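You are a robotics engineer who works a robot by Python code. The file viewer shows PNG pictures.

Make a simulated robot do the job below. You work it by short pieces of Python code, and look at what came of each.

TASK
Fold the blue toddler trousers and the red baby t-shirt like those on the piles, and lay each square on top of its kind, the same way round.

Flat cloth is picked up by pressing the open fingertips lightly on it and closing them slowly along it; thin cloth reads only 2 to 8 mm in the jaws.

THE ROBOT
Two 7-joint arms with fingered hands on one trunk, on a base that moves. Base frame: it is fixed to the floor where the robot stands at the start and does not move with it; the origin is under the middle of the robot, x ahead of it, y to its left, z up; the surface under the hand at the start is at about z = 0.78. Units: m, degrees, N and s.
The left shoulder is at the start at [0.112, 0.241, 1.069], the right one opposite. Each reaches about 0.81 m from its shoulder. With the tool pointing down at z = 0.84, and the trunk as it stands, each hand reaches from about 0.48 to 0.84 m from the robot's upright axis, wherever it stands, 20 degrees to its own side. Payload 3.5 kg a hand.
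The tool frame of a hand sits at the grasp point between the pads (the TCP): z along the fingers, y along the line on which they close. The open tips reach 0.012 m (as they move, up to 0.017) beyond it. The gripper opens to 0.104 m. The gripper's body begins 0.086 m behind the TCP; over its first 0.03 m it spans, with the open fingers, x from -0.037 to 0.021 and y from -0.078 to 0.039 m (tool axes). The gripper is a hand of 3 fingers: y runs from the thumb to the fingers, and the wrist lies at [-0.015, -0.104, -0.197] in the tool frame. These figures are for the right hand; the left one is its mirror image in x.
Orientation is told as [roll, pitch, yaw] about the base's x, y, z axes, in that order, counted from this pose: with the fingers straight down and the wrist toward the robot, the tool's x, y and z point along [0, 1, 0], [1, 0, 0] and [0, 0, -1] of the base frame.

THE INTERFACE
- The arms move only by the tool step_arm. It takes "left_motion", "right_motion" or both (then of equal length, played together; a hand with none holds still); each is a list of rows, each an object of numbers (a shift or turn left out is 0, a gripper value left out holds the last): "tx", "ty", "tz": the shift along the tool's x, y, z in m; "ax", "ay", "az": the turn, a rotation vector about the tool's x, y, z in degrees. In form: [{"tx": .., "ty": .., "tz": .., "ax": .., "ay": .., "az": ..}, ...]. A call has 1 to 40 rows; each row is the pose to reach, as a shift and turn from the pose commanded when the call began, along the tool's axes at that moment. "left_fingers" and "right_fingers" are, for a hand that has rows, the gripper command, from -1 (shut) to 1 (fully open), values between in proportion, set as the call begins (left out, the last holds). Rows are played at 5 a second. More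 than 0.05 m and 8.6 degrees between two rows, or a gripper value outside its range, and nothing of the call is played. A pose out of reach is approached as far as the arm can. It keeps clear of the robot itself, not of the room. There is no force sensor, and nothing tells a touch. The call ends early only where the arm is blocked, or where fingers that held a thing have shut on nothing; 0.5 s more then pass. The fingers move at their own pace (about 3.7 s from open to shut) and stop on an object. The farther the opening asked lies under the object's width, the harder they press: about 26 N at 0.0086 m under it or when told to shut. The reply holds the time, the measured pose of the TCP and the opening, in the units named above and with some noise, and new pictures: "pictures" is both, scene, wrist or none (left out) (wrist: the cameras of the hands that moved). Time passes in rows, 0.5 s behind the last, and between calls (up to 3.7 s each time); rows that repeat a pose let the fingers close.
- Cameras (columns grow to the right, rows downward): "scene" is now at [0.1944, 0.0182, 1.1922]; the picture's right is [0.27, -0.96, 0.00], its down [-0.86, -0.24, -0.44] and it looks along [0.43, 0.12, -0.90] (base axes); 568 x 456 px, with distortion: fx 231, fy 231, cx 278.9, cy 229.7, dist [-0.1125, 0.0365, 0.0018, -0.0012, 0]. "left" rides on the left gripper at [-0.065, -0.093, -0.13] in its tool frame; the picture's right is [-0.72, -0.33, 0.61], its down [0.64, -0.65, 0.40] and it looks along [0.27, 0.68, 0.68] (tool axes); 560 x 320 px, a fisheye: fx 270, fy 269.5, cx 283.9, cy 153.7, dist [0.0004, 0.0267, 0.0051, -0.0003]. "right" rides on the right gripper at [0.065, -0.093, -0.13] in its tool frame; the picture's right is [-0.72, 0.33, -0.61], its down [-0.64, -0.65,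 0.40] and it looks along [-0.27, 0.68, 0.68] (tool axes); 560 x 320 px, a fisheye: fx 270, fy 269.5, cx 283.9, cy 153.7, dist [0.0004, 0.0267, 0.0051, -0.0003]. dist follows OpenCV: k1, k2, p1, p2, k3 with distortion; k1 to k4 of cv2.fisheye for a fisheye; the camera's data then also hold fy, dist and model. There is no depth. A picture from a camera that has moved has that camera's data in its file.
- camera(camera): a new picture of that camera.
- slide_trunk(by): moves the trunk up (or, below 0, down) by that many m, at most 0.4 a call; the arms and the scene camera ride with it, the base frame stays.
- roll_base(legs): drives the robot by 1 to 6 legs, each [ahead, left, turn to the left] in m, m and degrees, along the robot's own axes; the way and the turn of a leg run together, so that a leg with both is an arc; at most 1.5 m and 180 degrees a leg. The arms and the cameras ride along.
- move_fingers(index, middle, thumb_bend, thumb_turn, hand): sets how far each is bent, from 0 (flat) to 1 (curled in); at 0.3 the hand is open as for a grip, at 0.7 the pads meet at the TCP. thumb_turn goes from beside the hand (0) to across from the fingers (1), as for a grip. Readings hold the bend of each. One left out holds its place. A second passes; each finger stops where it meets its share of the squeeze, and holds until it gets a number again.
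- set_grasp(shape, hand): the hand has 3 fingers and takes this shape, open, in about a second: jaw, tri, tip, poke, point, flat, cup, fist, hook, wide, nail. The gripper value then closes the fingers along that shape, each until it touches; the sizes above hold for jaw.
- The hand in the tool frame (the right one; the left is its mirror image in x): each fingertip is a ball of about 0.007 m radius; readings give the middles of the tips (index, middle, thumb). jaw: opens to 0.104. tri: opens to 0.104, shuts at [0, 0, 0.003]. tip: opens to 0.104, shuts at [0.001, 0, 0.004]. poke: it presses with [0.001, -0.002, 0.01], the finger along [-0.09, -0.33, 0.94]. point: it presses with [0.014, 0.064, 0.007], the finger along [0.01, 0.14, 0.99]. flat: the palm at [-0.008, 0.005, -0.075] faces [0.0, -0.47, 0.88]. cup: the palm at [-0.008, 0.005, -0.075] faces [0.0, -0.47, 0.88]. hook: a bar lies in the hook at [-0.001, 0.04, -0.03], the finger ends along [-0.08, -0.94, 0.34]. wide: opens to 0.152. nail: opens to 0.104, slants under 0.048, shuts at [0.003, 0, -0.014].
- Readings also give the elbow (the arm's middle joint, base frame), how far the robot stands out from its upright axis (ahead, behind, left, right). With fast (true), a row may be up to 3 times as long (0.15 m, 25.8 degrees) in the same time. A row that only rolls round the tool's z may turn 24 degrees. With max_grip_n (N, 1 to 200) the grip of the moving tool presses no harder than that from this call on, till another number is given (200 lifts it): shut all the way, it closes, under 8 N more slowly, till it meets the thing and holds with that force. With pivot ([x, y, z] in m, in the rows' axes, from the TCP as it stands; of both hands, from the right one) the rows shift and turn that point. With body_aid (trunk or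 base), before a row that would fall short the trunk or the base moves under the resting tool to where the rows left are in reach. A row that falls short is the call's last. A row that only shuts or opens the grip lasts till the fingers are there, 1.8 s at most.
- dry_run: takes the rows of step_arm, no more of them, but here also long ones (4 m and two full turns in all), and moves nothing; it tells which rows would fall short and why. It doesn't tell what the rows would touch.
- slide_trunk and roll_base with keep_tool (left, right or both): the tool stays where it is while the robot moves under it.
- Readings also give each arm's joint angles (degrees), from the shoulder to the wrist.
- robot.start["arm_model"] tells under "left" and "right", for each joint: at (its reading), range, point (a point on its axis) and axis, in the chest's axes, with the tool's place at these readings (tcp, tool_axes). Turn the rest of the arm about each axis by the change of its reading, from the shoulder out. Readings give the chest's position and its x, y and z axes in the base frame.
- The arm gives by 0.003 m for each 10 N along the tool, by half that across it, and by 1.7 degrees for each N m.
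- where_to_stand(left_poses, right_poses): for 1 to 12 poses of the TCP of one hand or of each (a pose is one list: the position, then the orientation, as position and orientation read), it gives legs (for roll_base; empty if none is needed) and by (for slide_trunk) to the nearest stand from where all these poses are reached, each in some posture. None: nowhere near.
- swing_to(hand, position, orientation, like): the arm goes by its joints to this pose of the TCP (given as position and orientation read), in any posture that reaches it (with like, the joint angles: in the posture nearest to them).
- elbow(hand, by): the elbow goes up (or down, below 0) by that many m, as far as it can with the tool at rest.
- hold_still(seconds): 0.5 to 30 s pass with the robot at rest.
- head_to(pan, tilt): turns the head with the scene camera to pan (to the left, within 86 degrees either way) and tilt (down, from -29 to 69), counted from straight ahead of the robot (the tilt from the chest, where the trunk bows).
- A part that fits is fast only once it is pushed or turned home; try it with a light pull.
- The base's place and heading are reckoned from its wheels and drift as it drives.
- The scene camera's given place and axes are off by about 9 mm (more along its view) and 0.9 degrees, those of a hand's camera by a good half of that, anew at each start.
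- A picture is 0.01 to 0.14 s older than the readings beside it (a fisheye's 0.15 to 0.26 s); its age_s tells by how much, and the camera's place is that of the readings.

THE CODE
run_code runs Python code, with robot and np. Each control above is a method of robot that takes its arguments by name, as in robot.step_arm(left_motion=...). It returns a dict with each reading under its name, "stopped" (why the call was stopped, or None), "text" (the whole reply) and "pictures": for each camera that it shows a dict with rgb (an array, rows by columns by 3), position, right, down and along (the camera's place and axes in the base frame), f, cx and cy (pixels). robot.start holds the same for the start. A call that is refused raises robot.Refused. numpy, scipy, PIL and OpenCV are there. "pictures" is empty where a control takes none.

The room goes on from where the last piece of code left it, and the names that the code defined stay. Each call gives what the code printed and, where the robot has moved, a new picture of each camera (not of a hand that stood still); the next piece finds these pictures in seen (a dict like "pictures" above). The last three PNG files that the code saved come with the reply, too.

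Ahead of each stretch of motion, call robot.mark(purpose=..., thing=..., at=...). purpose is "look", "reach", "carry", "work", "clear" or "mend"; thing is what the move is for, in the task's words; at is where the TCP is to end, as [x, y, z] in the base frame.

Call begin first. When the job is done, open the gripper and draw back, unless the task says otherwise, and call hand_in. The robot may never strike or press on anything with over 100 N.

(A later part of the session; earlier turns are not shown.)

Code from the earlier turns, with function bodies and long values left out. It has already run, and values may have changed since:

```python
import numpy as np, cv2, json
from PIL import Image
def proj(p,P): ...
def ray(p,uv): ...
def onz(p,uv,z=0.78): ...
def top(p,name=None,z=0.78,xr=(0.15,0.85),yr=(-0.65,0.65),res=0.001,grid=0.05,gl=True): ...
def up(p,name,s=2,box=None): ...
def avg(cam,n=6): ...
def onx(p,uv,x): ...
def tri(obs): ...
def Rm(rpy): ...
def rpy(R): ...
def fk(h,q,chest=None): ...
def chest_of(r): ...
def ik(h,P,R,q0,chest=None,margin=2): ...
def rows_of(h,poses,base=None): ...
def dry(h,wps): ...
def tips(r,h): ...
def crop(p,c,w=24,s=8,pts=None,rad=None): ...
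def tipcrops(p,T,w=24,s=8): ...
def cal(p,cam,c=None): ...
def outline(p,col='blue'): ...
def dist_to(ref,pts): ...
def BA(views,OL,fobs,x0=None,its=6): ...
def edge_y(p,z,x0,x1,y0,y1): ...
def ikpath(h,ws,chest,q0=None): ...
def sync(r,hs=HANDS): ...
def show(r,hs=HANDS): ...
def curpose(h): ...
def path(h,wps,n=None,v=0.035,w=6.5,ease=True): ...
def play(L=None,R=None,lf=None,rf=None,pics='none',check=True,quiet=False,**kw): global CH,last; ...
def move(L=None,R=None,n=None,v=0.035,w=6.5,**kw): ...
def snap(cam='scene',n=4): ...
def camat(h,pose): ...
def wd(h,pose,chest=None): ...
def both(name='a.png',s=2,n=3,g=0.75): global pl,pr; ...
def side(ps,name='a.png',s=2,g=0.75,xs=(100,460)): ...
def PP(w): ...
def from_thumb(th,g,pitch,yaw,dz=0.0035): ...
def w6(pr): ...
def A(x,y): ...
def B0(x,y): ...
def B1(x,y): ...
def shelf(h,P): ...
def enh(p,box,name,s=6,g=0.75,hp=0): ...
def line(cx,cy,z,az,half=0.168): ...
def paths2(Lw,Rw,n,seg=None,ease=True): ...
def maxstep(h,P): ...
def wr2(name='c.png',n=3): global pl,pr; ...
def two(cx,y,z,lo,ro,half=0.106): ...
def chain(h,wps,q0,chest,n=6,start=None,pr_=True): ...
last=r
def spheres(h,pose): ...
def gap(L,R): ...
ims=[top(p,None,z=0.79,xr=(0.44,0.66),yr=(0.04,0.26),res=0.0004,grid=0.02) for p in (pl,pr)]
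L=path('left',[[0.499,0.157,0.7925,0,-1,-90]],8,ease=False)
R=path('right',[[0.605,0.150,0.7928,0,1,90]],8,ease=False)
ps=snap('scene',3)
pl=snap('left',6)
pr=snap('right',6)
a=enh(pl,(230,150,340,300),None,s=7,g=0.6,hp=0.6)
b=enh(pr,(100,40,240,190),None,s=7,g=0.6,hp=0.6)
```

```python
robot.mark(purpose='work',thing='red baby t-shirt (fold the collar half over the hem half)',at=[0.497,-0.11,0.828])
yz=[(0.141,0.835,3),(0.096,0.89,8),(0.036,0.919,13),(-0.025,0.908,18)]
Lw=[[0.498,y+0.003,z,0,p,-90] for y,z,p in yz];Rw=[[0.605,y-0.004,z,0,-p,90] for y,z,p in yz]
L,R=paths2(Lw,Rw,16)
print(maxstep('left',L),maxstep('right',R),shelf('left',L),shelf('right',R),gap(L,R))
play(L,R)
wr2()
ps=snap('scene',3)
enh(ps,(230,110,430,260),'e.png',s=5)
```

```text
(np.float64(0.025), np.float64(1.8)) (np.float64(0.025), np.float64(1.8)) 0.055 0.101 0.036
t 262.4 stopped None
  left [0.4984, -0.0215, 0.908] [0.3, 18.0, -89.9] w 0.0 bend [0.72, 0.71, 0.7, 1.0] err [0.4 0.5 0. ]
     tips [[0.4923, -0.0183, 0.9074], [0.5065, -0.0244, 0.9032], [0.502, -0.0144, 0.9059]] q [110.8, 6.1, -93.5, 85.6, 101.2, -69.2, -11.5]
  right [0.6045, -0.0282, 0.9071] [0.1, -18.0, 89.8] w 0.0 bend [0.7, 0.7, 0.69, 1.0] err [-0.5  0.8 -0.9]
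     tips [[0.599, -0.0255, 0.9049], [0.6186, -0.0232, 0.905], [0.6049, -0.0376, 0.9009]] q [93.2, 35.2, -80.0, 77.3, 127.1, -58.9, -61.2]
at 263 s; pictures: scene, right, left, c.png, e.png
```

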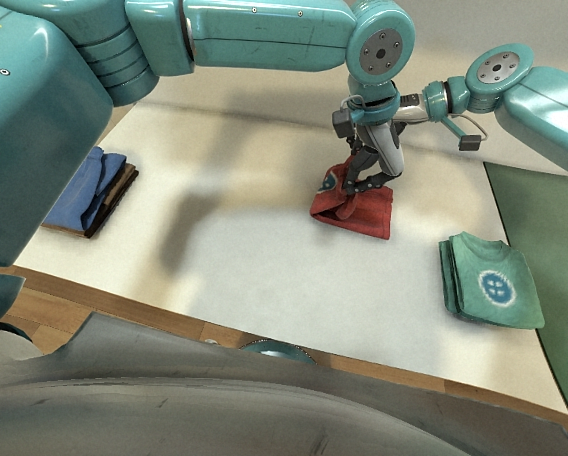

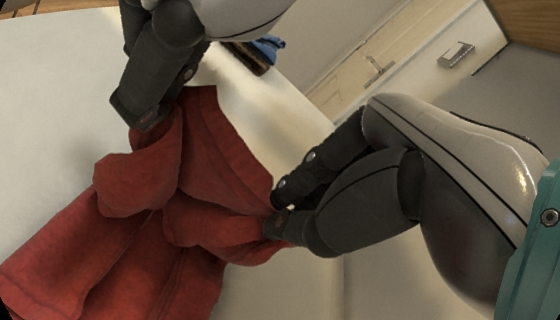

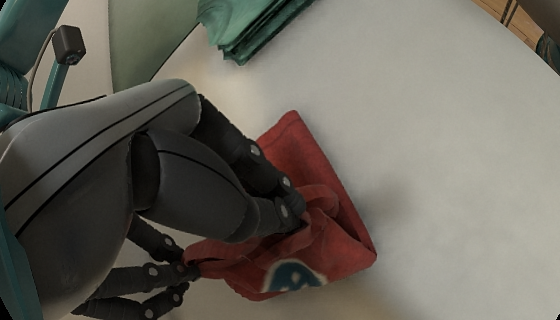

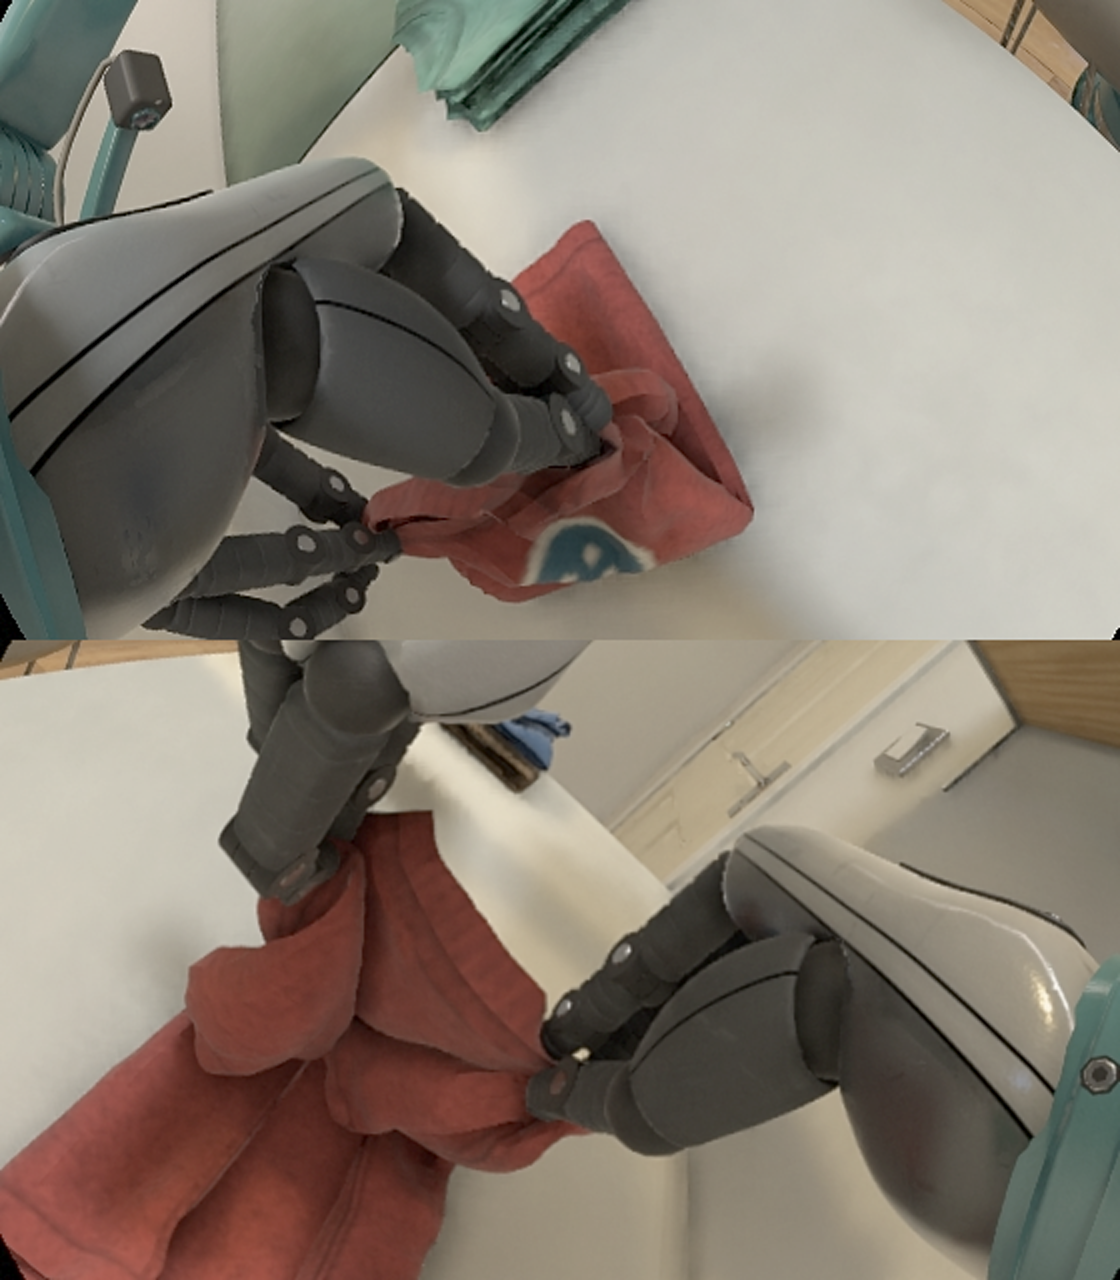

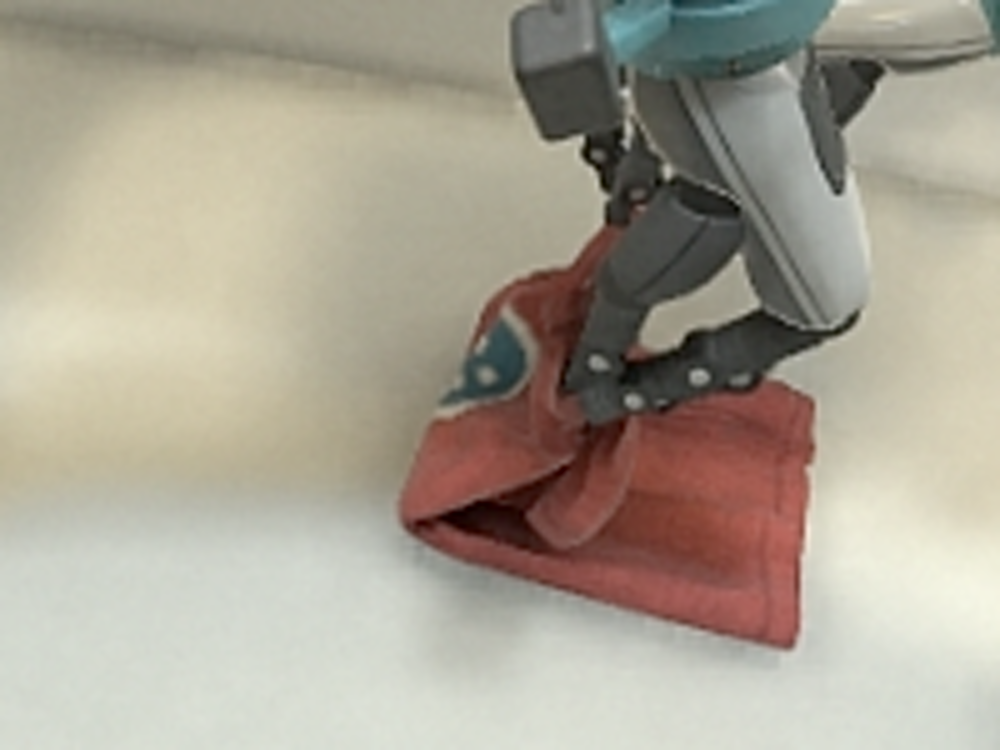

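```python
ims=[top(p,None,z=0.792,xr=(0.42,0.68),yr=(-0.2,0.1),res=0.0005,grid=0.02) for p in (ps,pl,pr)]
Image.fromarray((255*(np.hstack(ims)/255.)**0.7).astype(np.uint8)).save('t3.png')
a=enh(pl,(280,160,390,280),None,s=7,g=0.6,hp=0.6);b=enh(pr,(80,120,220,240),None,s=7,g=0.6,hp=0.6)
Image.fromarray(np.hstack([a,b])).save('e.png')
enh(ps,(300,160,400,245),'e2.png',s=9,g=0.6,hp=0.6)
print(pl['position'],pr['position'],ps['position'])
```

```text
[0.43347804 0.02946697 1.0516963 ] [ 0.53618547 -0.15920748  1.00140637] [0.20920632 0.05894464 1.22705212]
at 263 s; pictures: t3.png, e.png, e2.png
```

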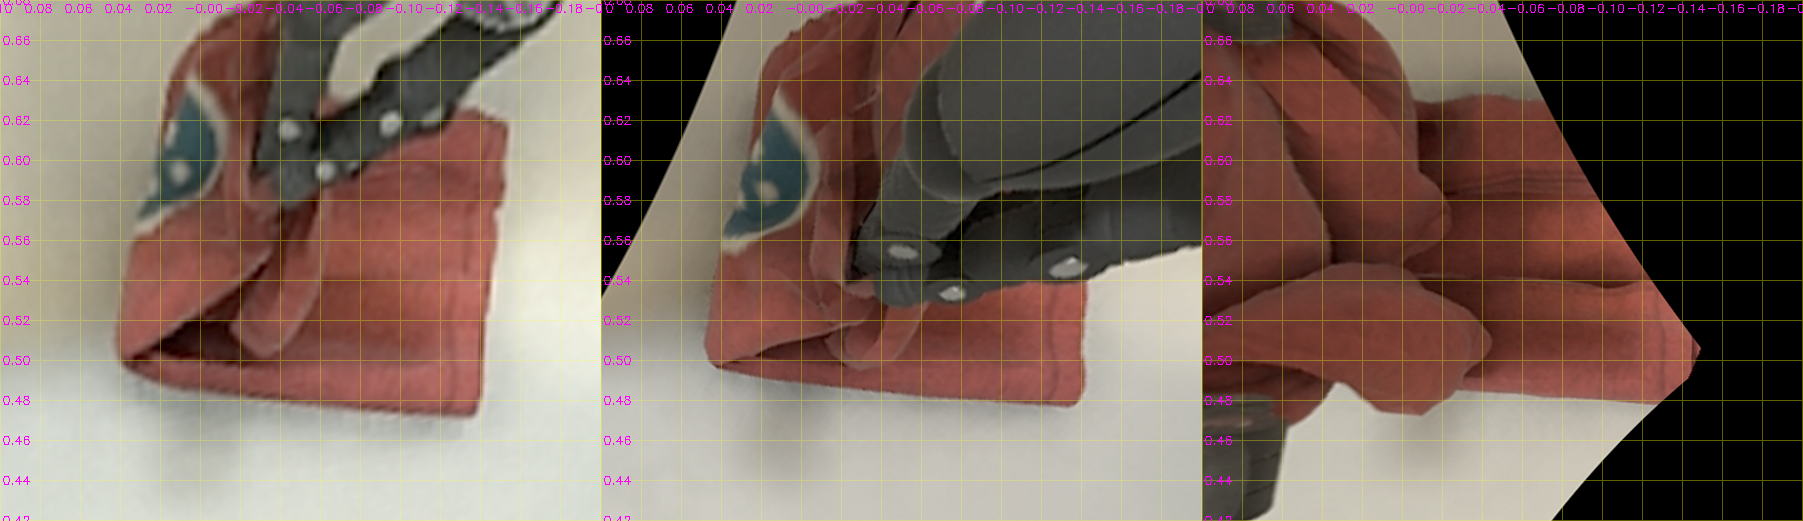

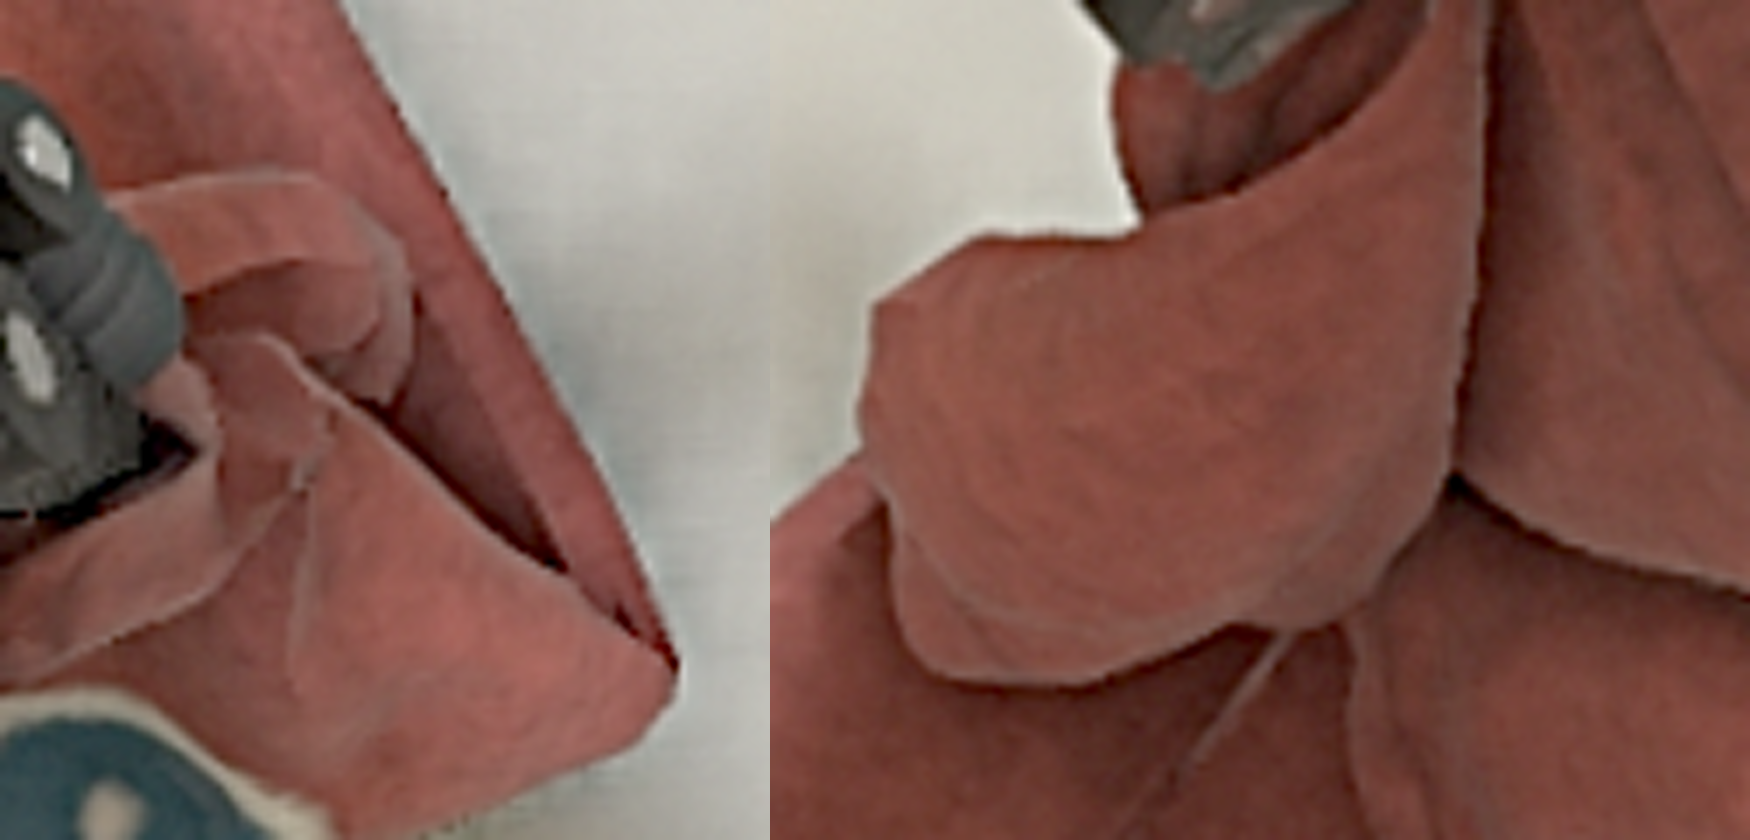

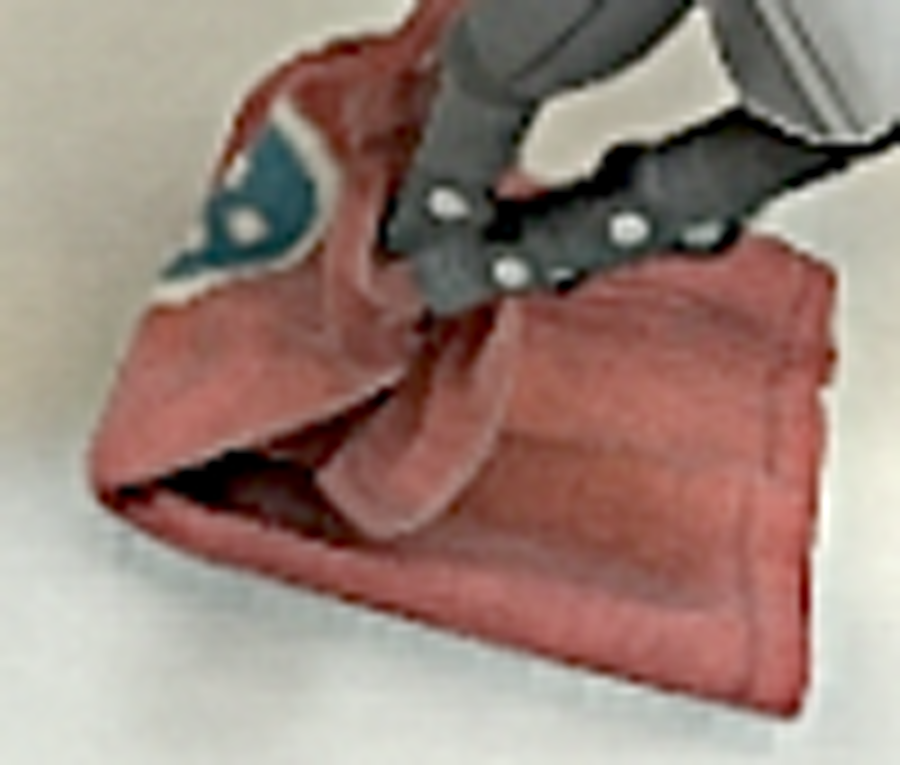

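```python
Lw=[[0.506,-0.062,0.880,0,21,-90],[0.503,-0.092,0.848,0,24,-90],[0.494,-0.107,0.826,0,26,-90]]
Rw=[[0.611,-0.069,0.880,0,-21,90],[0.608,-0.099,0.848,0,-24,90],[0.602,-0.114,0.826,0,-25,90]]
L,R=paths2(Lw,Rw,9)
print(maxstep('left',L),maxstep('right',R),shelf('left',L),shelf('right',R),gap(L,R))
play(L,R)
wr2()
ps=snap('scene',3)
ims=[top(p,None,z=0.805,xr=(0.42,0.68),yr=(-0.2,0.1),res=0.0005,grid=0.02) for p in (ps,pl,pr)]
Image.fromarray((255*(np.hstack(ims)/255.)**0.7).astype(np.uint8)).save('t3.png')
enh(ps,(300,150,430,255),'e2.png',s=8,g=0.6,hp=0.6)
```

```text
(np.float64(0.022), np.float64(1.4)) (np.float64(0.022), np.float64(1.6)) 0.065 0.094 0.035
t 265.1 stopped None
  left [0.4946, -0.1057, 0.8261] [0.3, 26.0, -89.9] w 0.0 bend [0.72, 0.7, 0.7, 1.0] err [0.6 1.3 0.1]
     tips [[0.4887, -0.1027, 0.8247], [0.5033, -0.1083, 0.82], [0.4982, -0.0984, 0.825]] q [97.6, -17.7, -92.5, 56.9, 88.7, -75.8, -15.5]
  right [0.6015, -0.1138, 0.8251] [0.3, -24.8, 89.8] w 0.0 bend [0.7, 0.7, 0.69, 1.0] err [-0.5  0.2 -0.9]
     tips [[0.596, -0.1109, 0.8233], [0.6156, -0.1085, 0.8236], [0.6019, -0.1224, 0.8178]] q [79.0, 42.1, -74.4, 68.2, 136.2, -64.8, -84.6]
at 271 s; pictures: scene, right, left, c.png, t3.png, e2.png
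```

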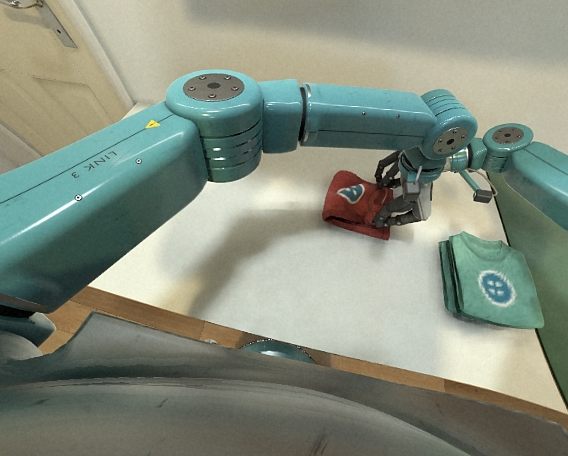

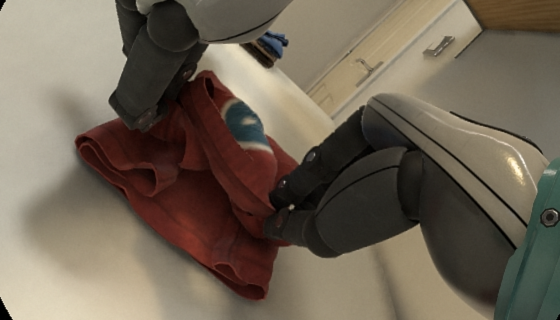

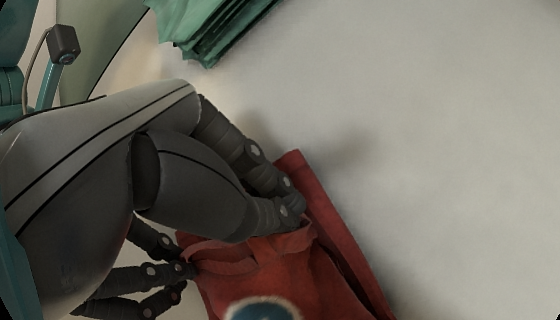

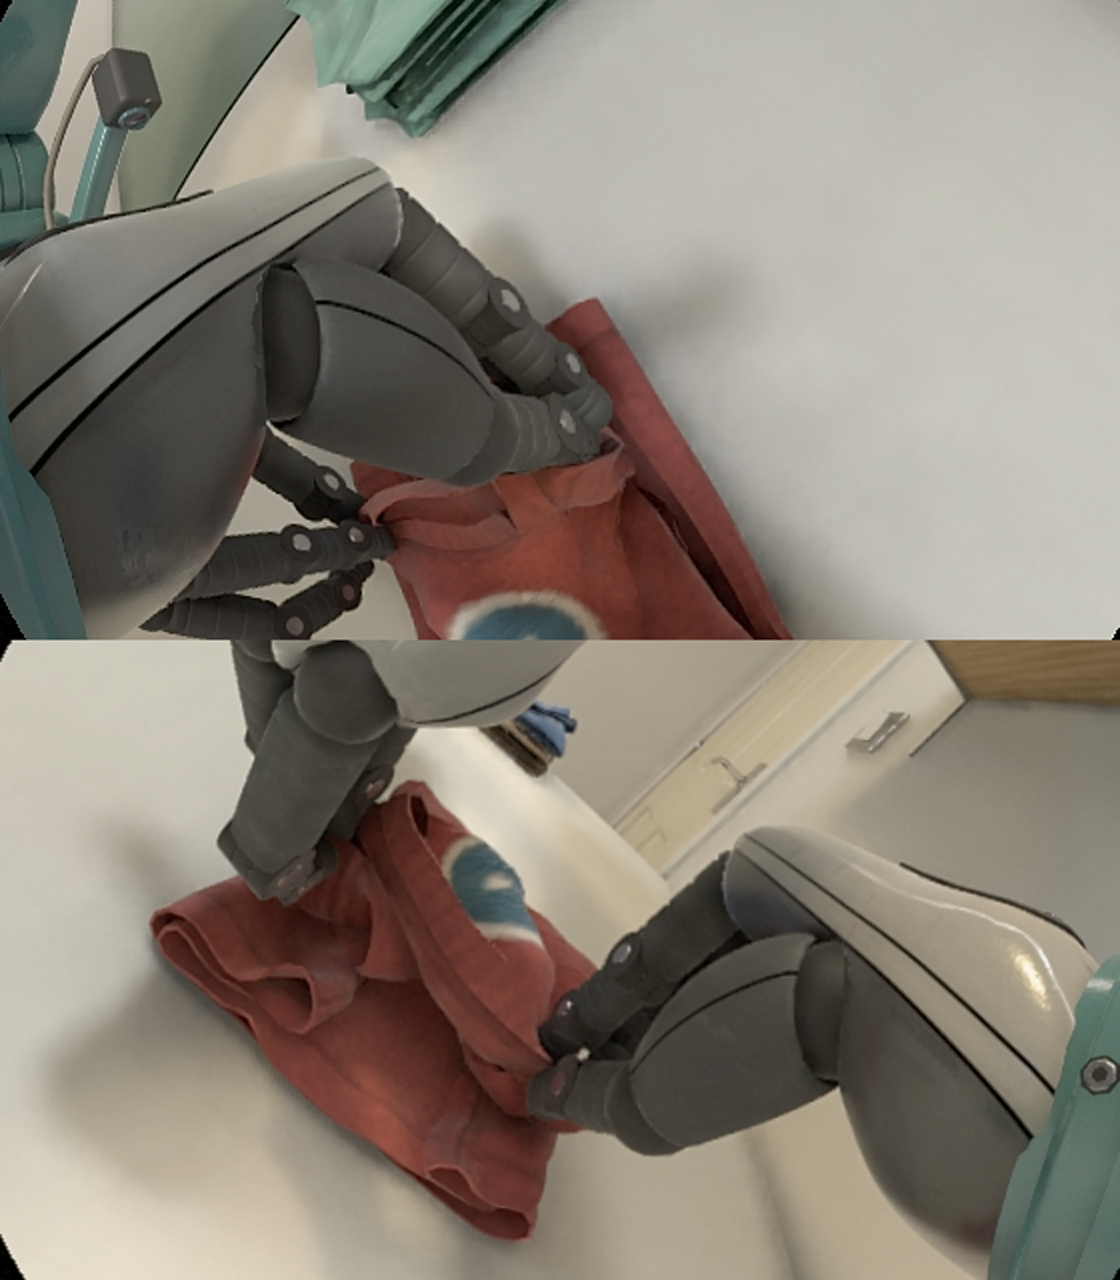

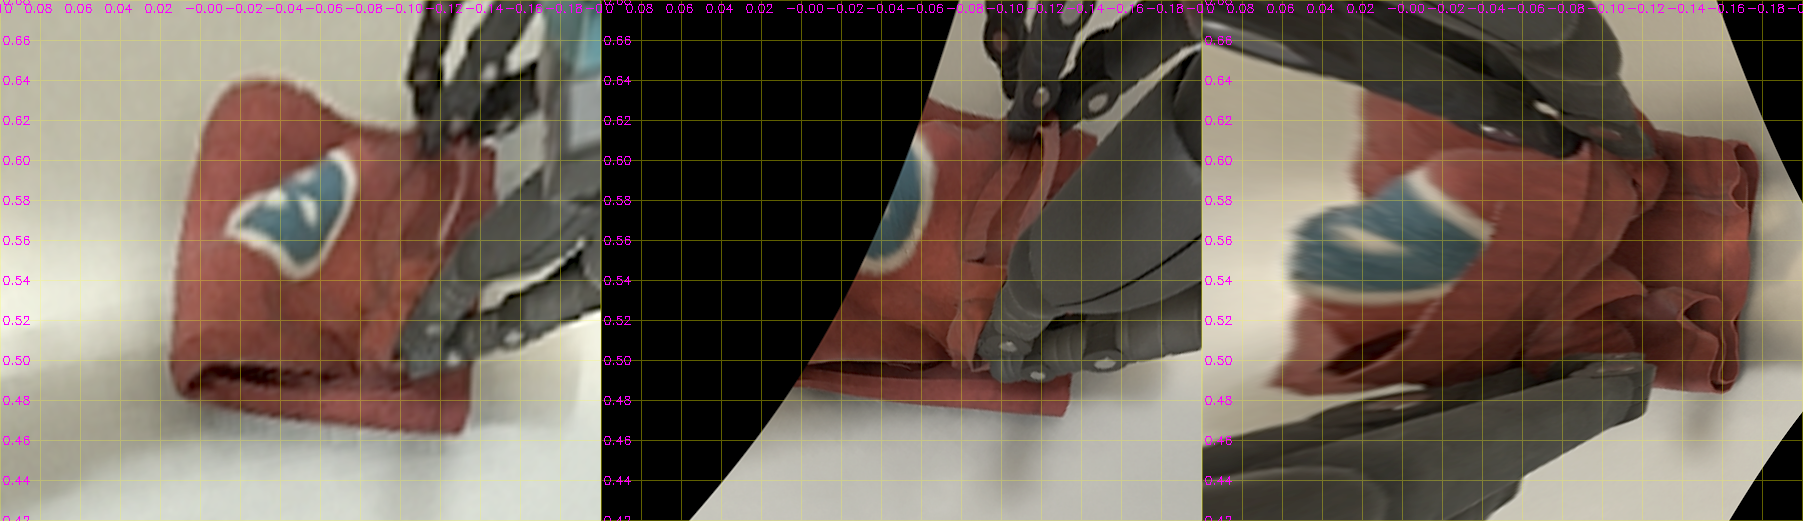

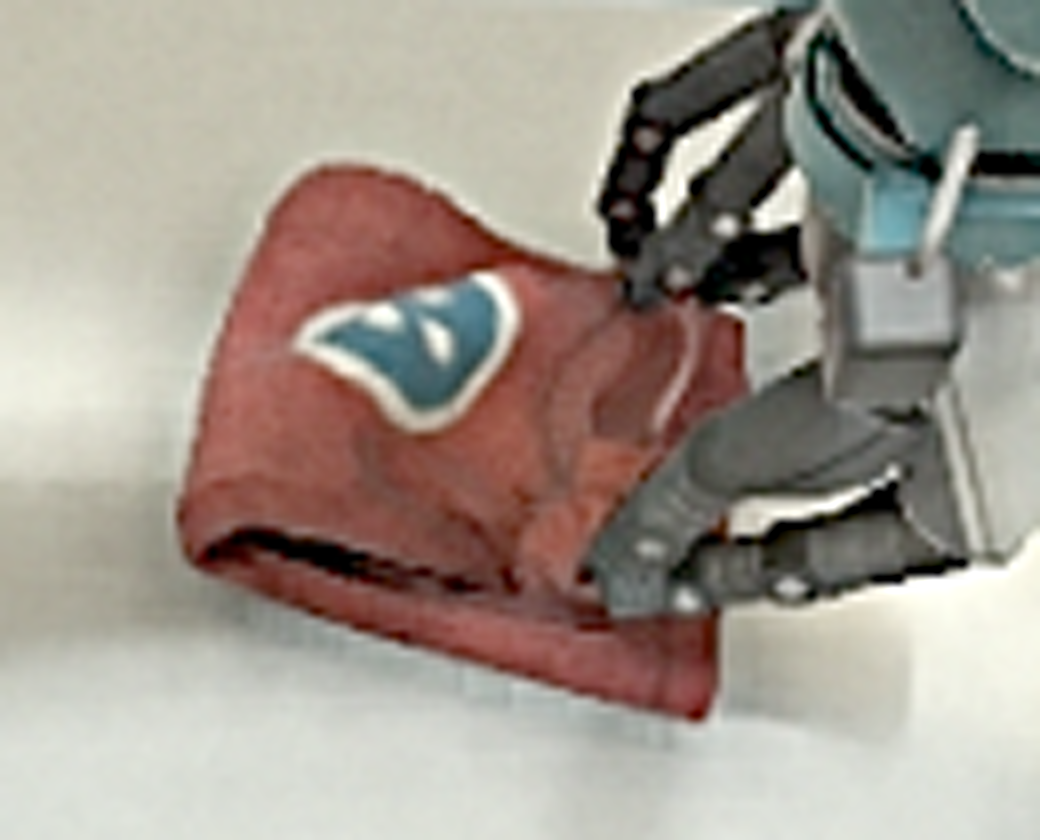

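```python
for p,uvs in ((ps,[(486,162),(520,168),(566,180)]),(pl,[(57,2),(58,50),(61,100)])):
    for uv in uvs:
        print(uv,np.round(onx(p,uv,0.785),3))
Image.fromarray(cv2.resize((255*(ps['rgb']/255.)**0.7).astype(np.uint8),None,fx=2,fy=2,interpolation=cv2.INTER_CUBIC)).save('s.png')
print(last['right_elbow'],last['left_elbow'])
```

```text
(486, 162) [[ 0.785 -0.437  0.8  ]]
(520, 168) [[ 0.785 -0.533  0.8  ]]
(566, 180) [[ 0.785 -0.67   0.783]]
(57, 2) [[ 0.785 -0.988  0.789]]
(58, 50) [[ 0.785 -0.706  0.792]]
(61, 100) [[ 0.785 -0.522  0.797]]
[0.356, -0.381, 1.004] [0.409, 0.162, 1.068]
at 271 s; pictures: s.png
```

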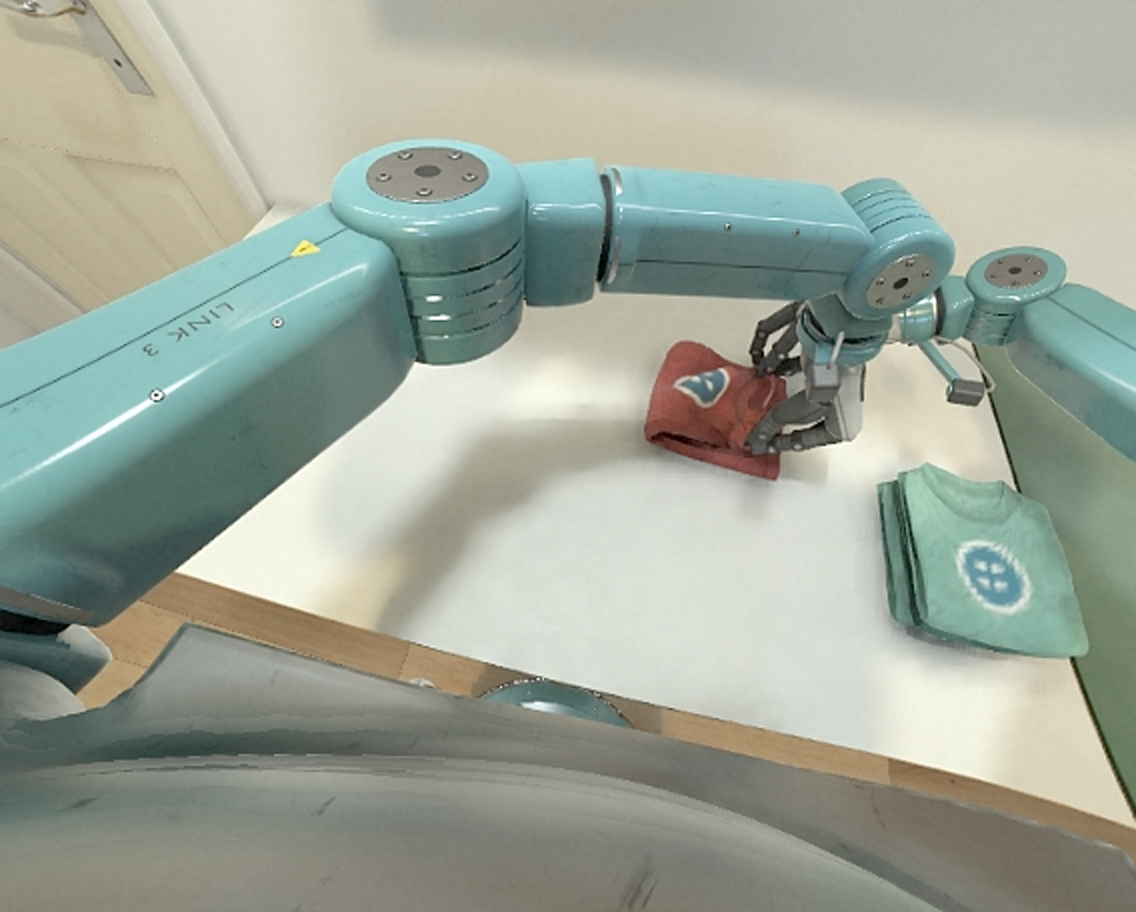

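```python
L,R=paths2([[0.481,-0.121,0.824,0,26,-90]],[[0.602,-0.120,0.825,0,-25,90]],4)
play(L,R,quiet=True)
ps=snap('scene',3);pr=snap('right',3);pl=snap('left',3)
ims=[top(p,None,z=0.80,xr=(0.42,0.68),yr=(-0.2,0.1),res=0.0005,grid=0.02) for p in (ps,pl,pr)]
Image.fromarray((255*(np.hstack(ims)/255.)**0.7).astype(np.uint8)).save('t3.png')
wr2()
```

```text
at 283 s; pictures: scene, right, left, t3.png, c.png
```

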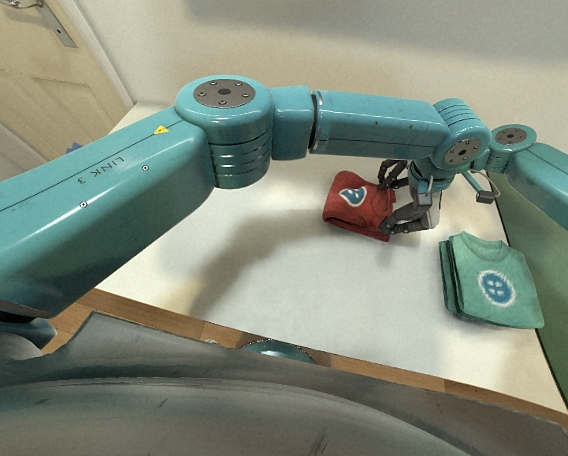

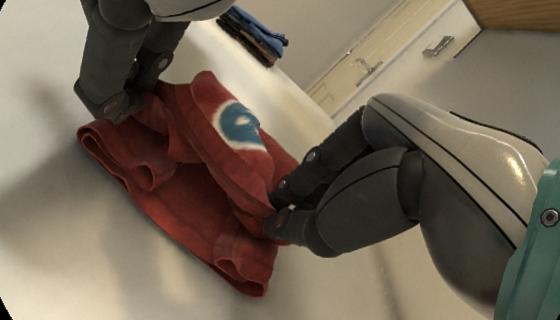

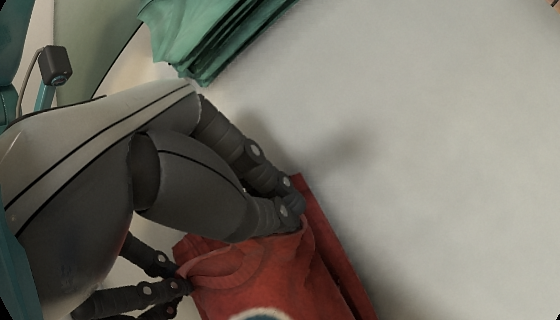

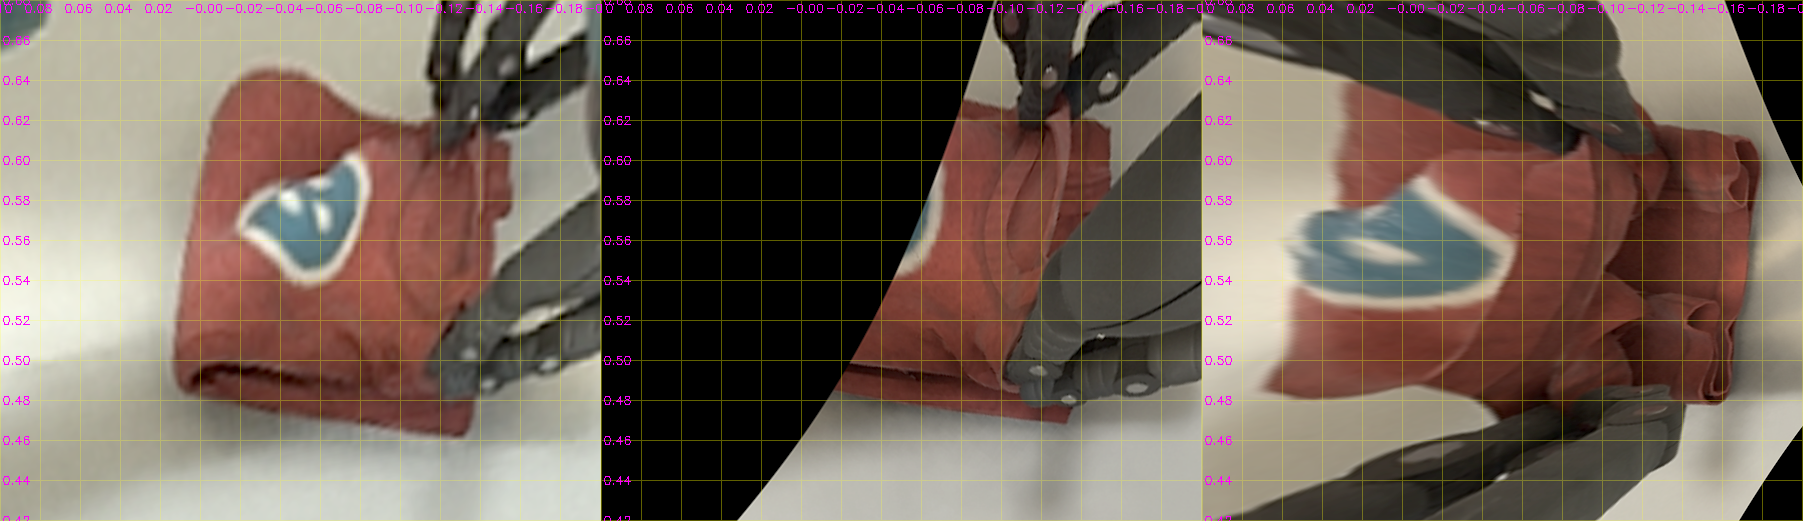

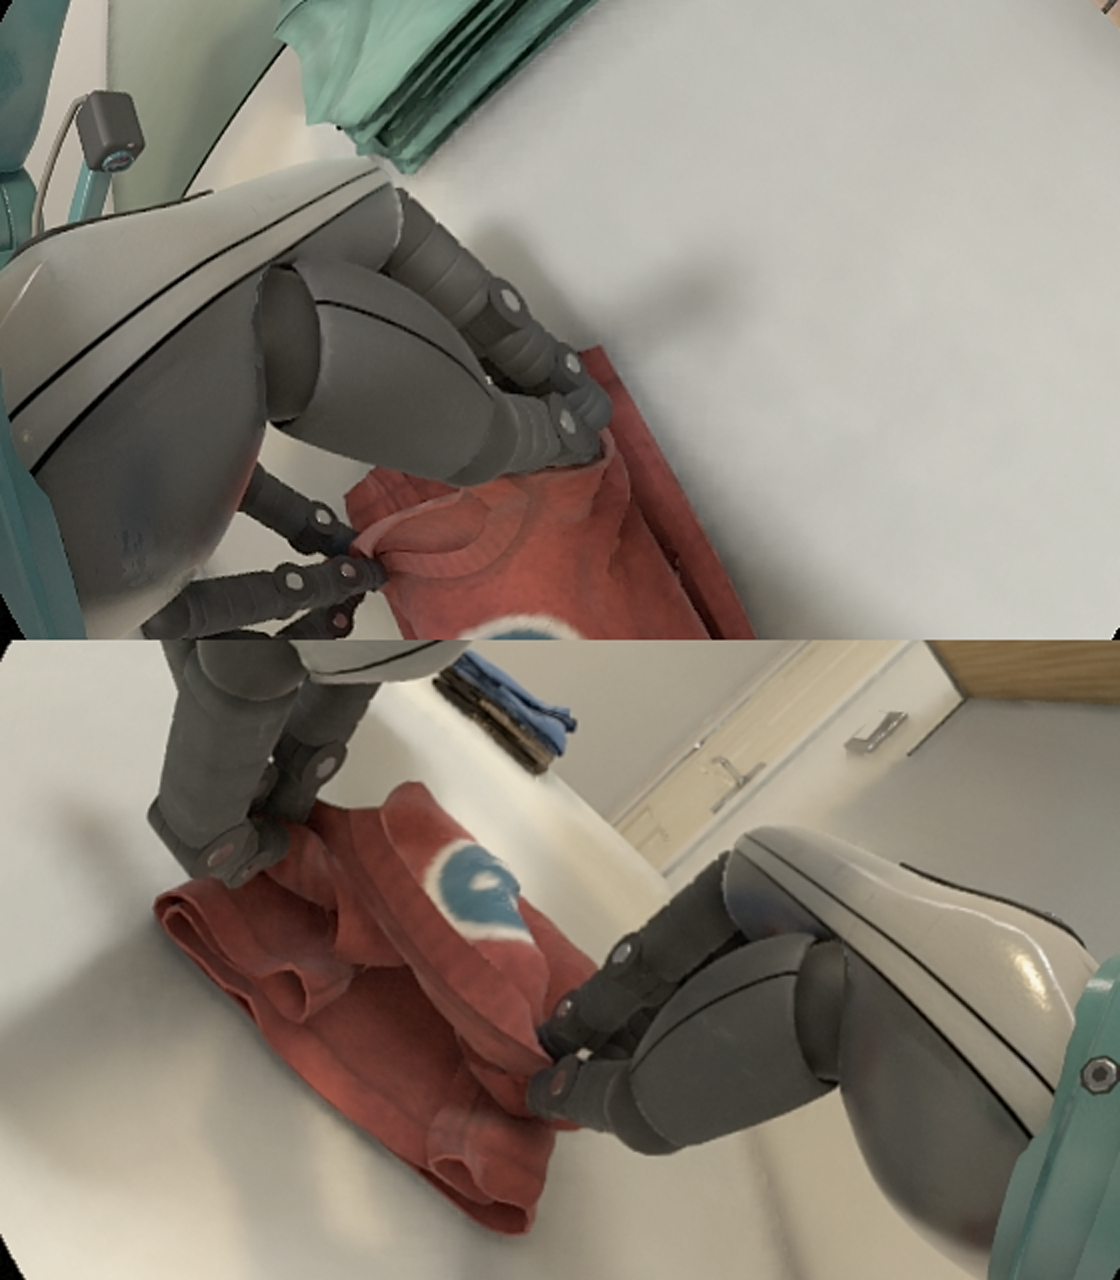

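```python
robot.mark(purpose='clear',thing='red baby t-shirt (let go of the shoulders)',at=[0.47,-0.17,0.875])
Lw=[[0.480,-0.130,0.827,0,22,-90],[0.479,-0.152,0.831,0,11,-90],[0.477,-0.176,0.838,0,0,-90],[0.468,-0.178,0.875,0,0,-88]]
Rw=[[0.602,-0.128,0.828,0,-21,90],[0.601,-0.152,0.832,0,-11,90],[0.601,-0.182,0.836,0,-2,90],[0.606,-0.195,0.875,0,0,88]]
L,R=paths2(Lw,Rw,14,seg=[4,4,3.5,3.5])
print(maxstep('left',L),maxstep('right',R),gap(L,R))
play(L,R,lf=-0.3,rf=-0.3)
wr2()
ps=snap('scene',3)
ims=[top(p,None,z=0.805,xr=(0.42,0.68),yr=(-0.2,0.1),res=0.0005,grid=0.02) for p in (ps,pl,pr)]
Image.fromarray((255*(np.hstack(ims)/255.)**0.7).astype(np.uint8)).save('t3.png')
enh(ps,(300,150,430,255),'e2.png',s=8,g=0.6,hp=0.6)
```

```text
(np.float64(0.013), np.float64(6.0)) (np.float64(0.015), np.float64(4.8)) 0.039
t 285.8 stopped None
  left [0.4685, -0.1774, 0.8744] [0.0, 0.1, -87.9] w 0.0363 bend [0.56, 0.56, 0.56, 1.0] err [ 0.5  0.6 -0.6]
     tips [[0.4632, -0.2033, 0.87], [0.4803, -0.2017, 0.8705], [0.4672, -0.1518, 0.8712]] q [95.1, -10.1, -84.9, 74.3, 83.5, -57.3, -5.0]
  right [0.6059, -0.1947, 0.8743] [-0.1, 0.0, 88.1] w 0.0365 bend [0.56, 0.56, 0.57, 1.0] err [-0.1  0.3 -0.7]
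     tips [[0.6013, -0.1704, 0.87], [0.6177, -0.1691, 0.8704], [0.6042, -0.2208, 0.8714]] q [96.7, 47.2, -83.7, 74.7, 118.6, -73.1, -65.9]
at 286 s; pictures: scene, right, left, c.png, t3.png, e2.png
```

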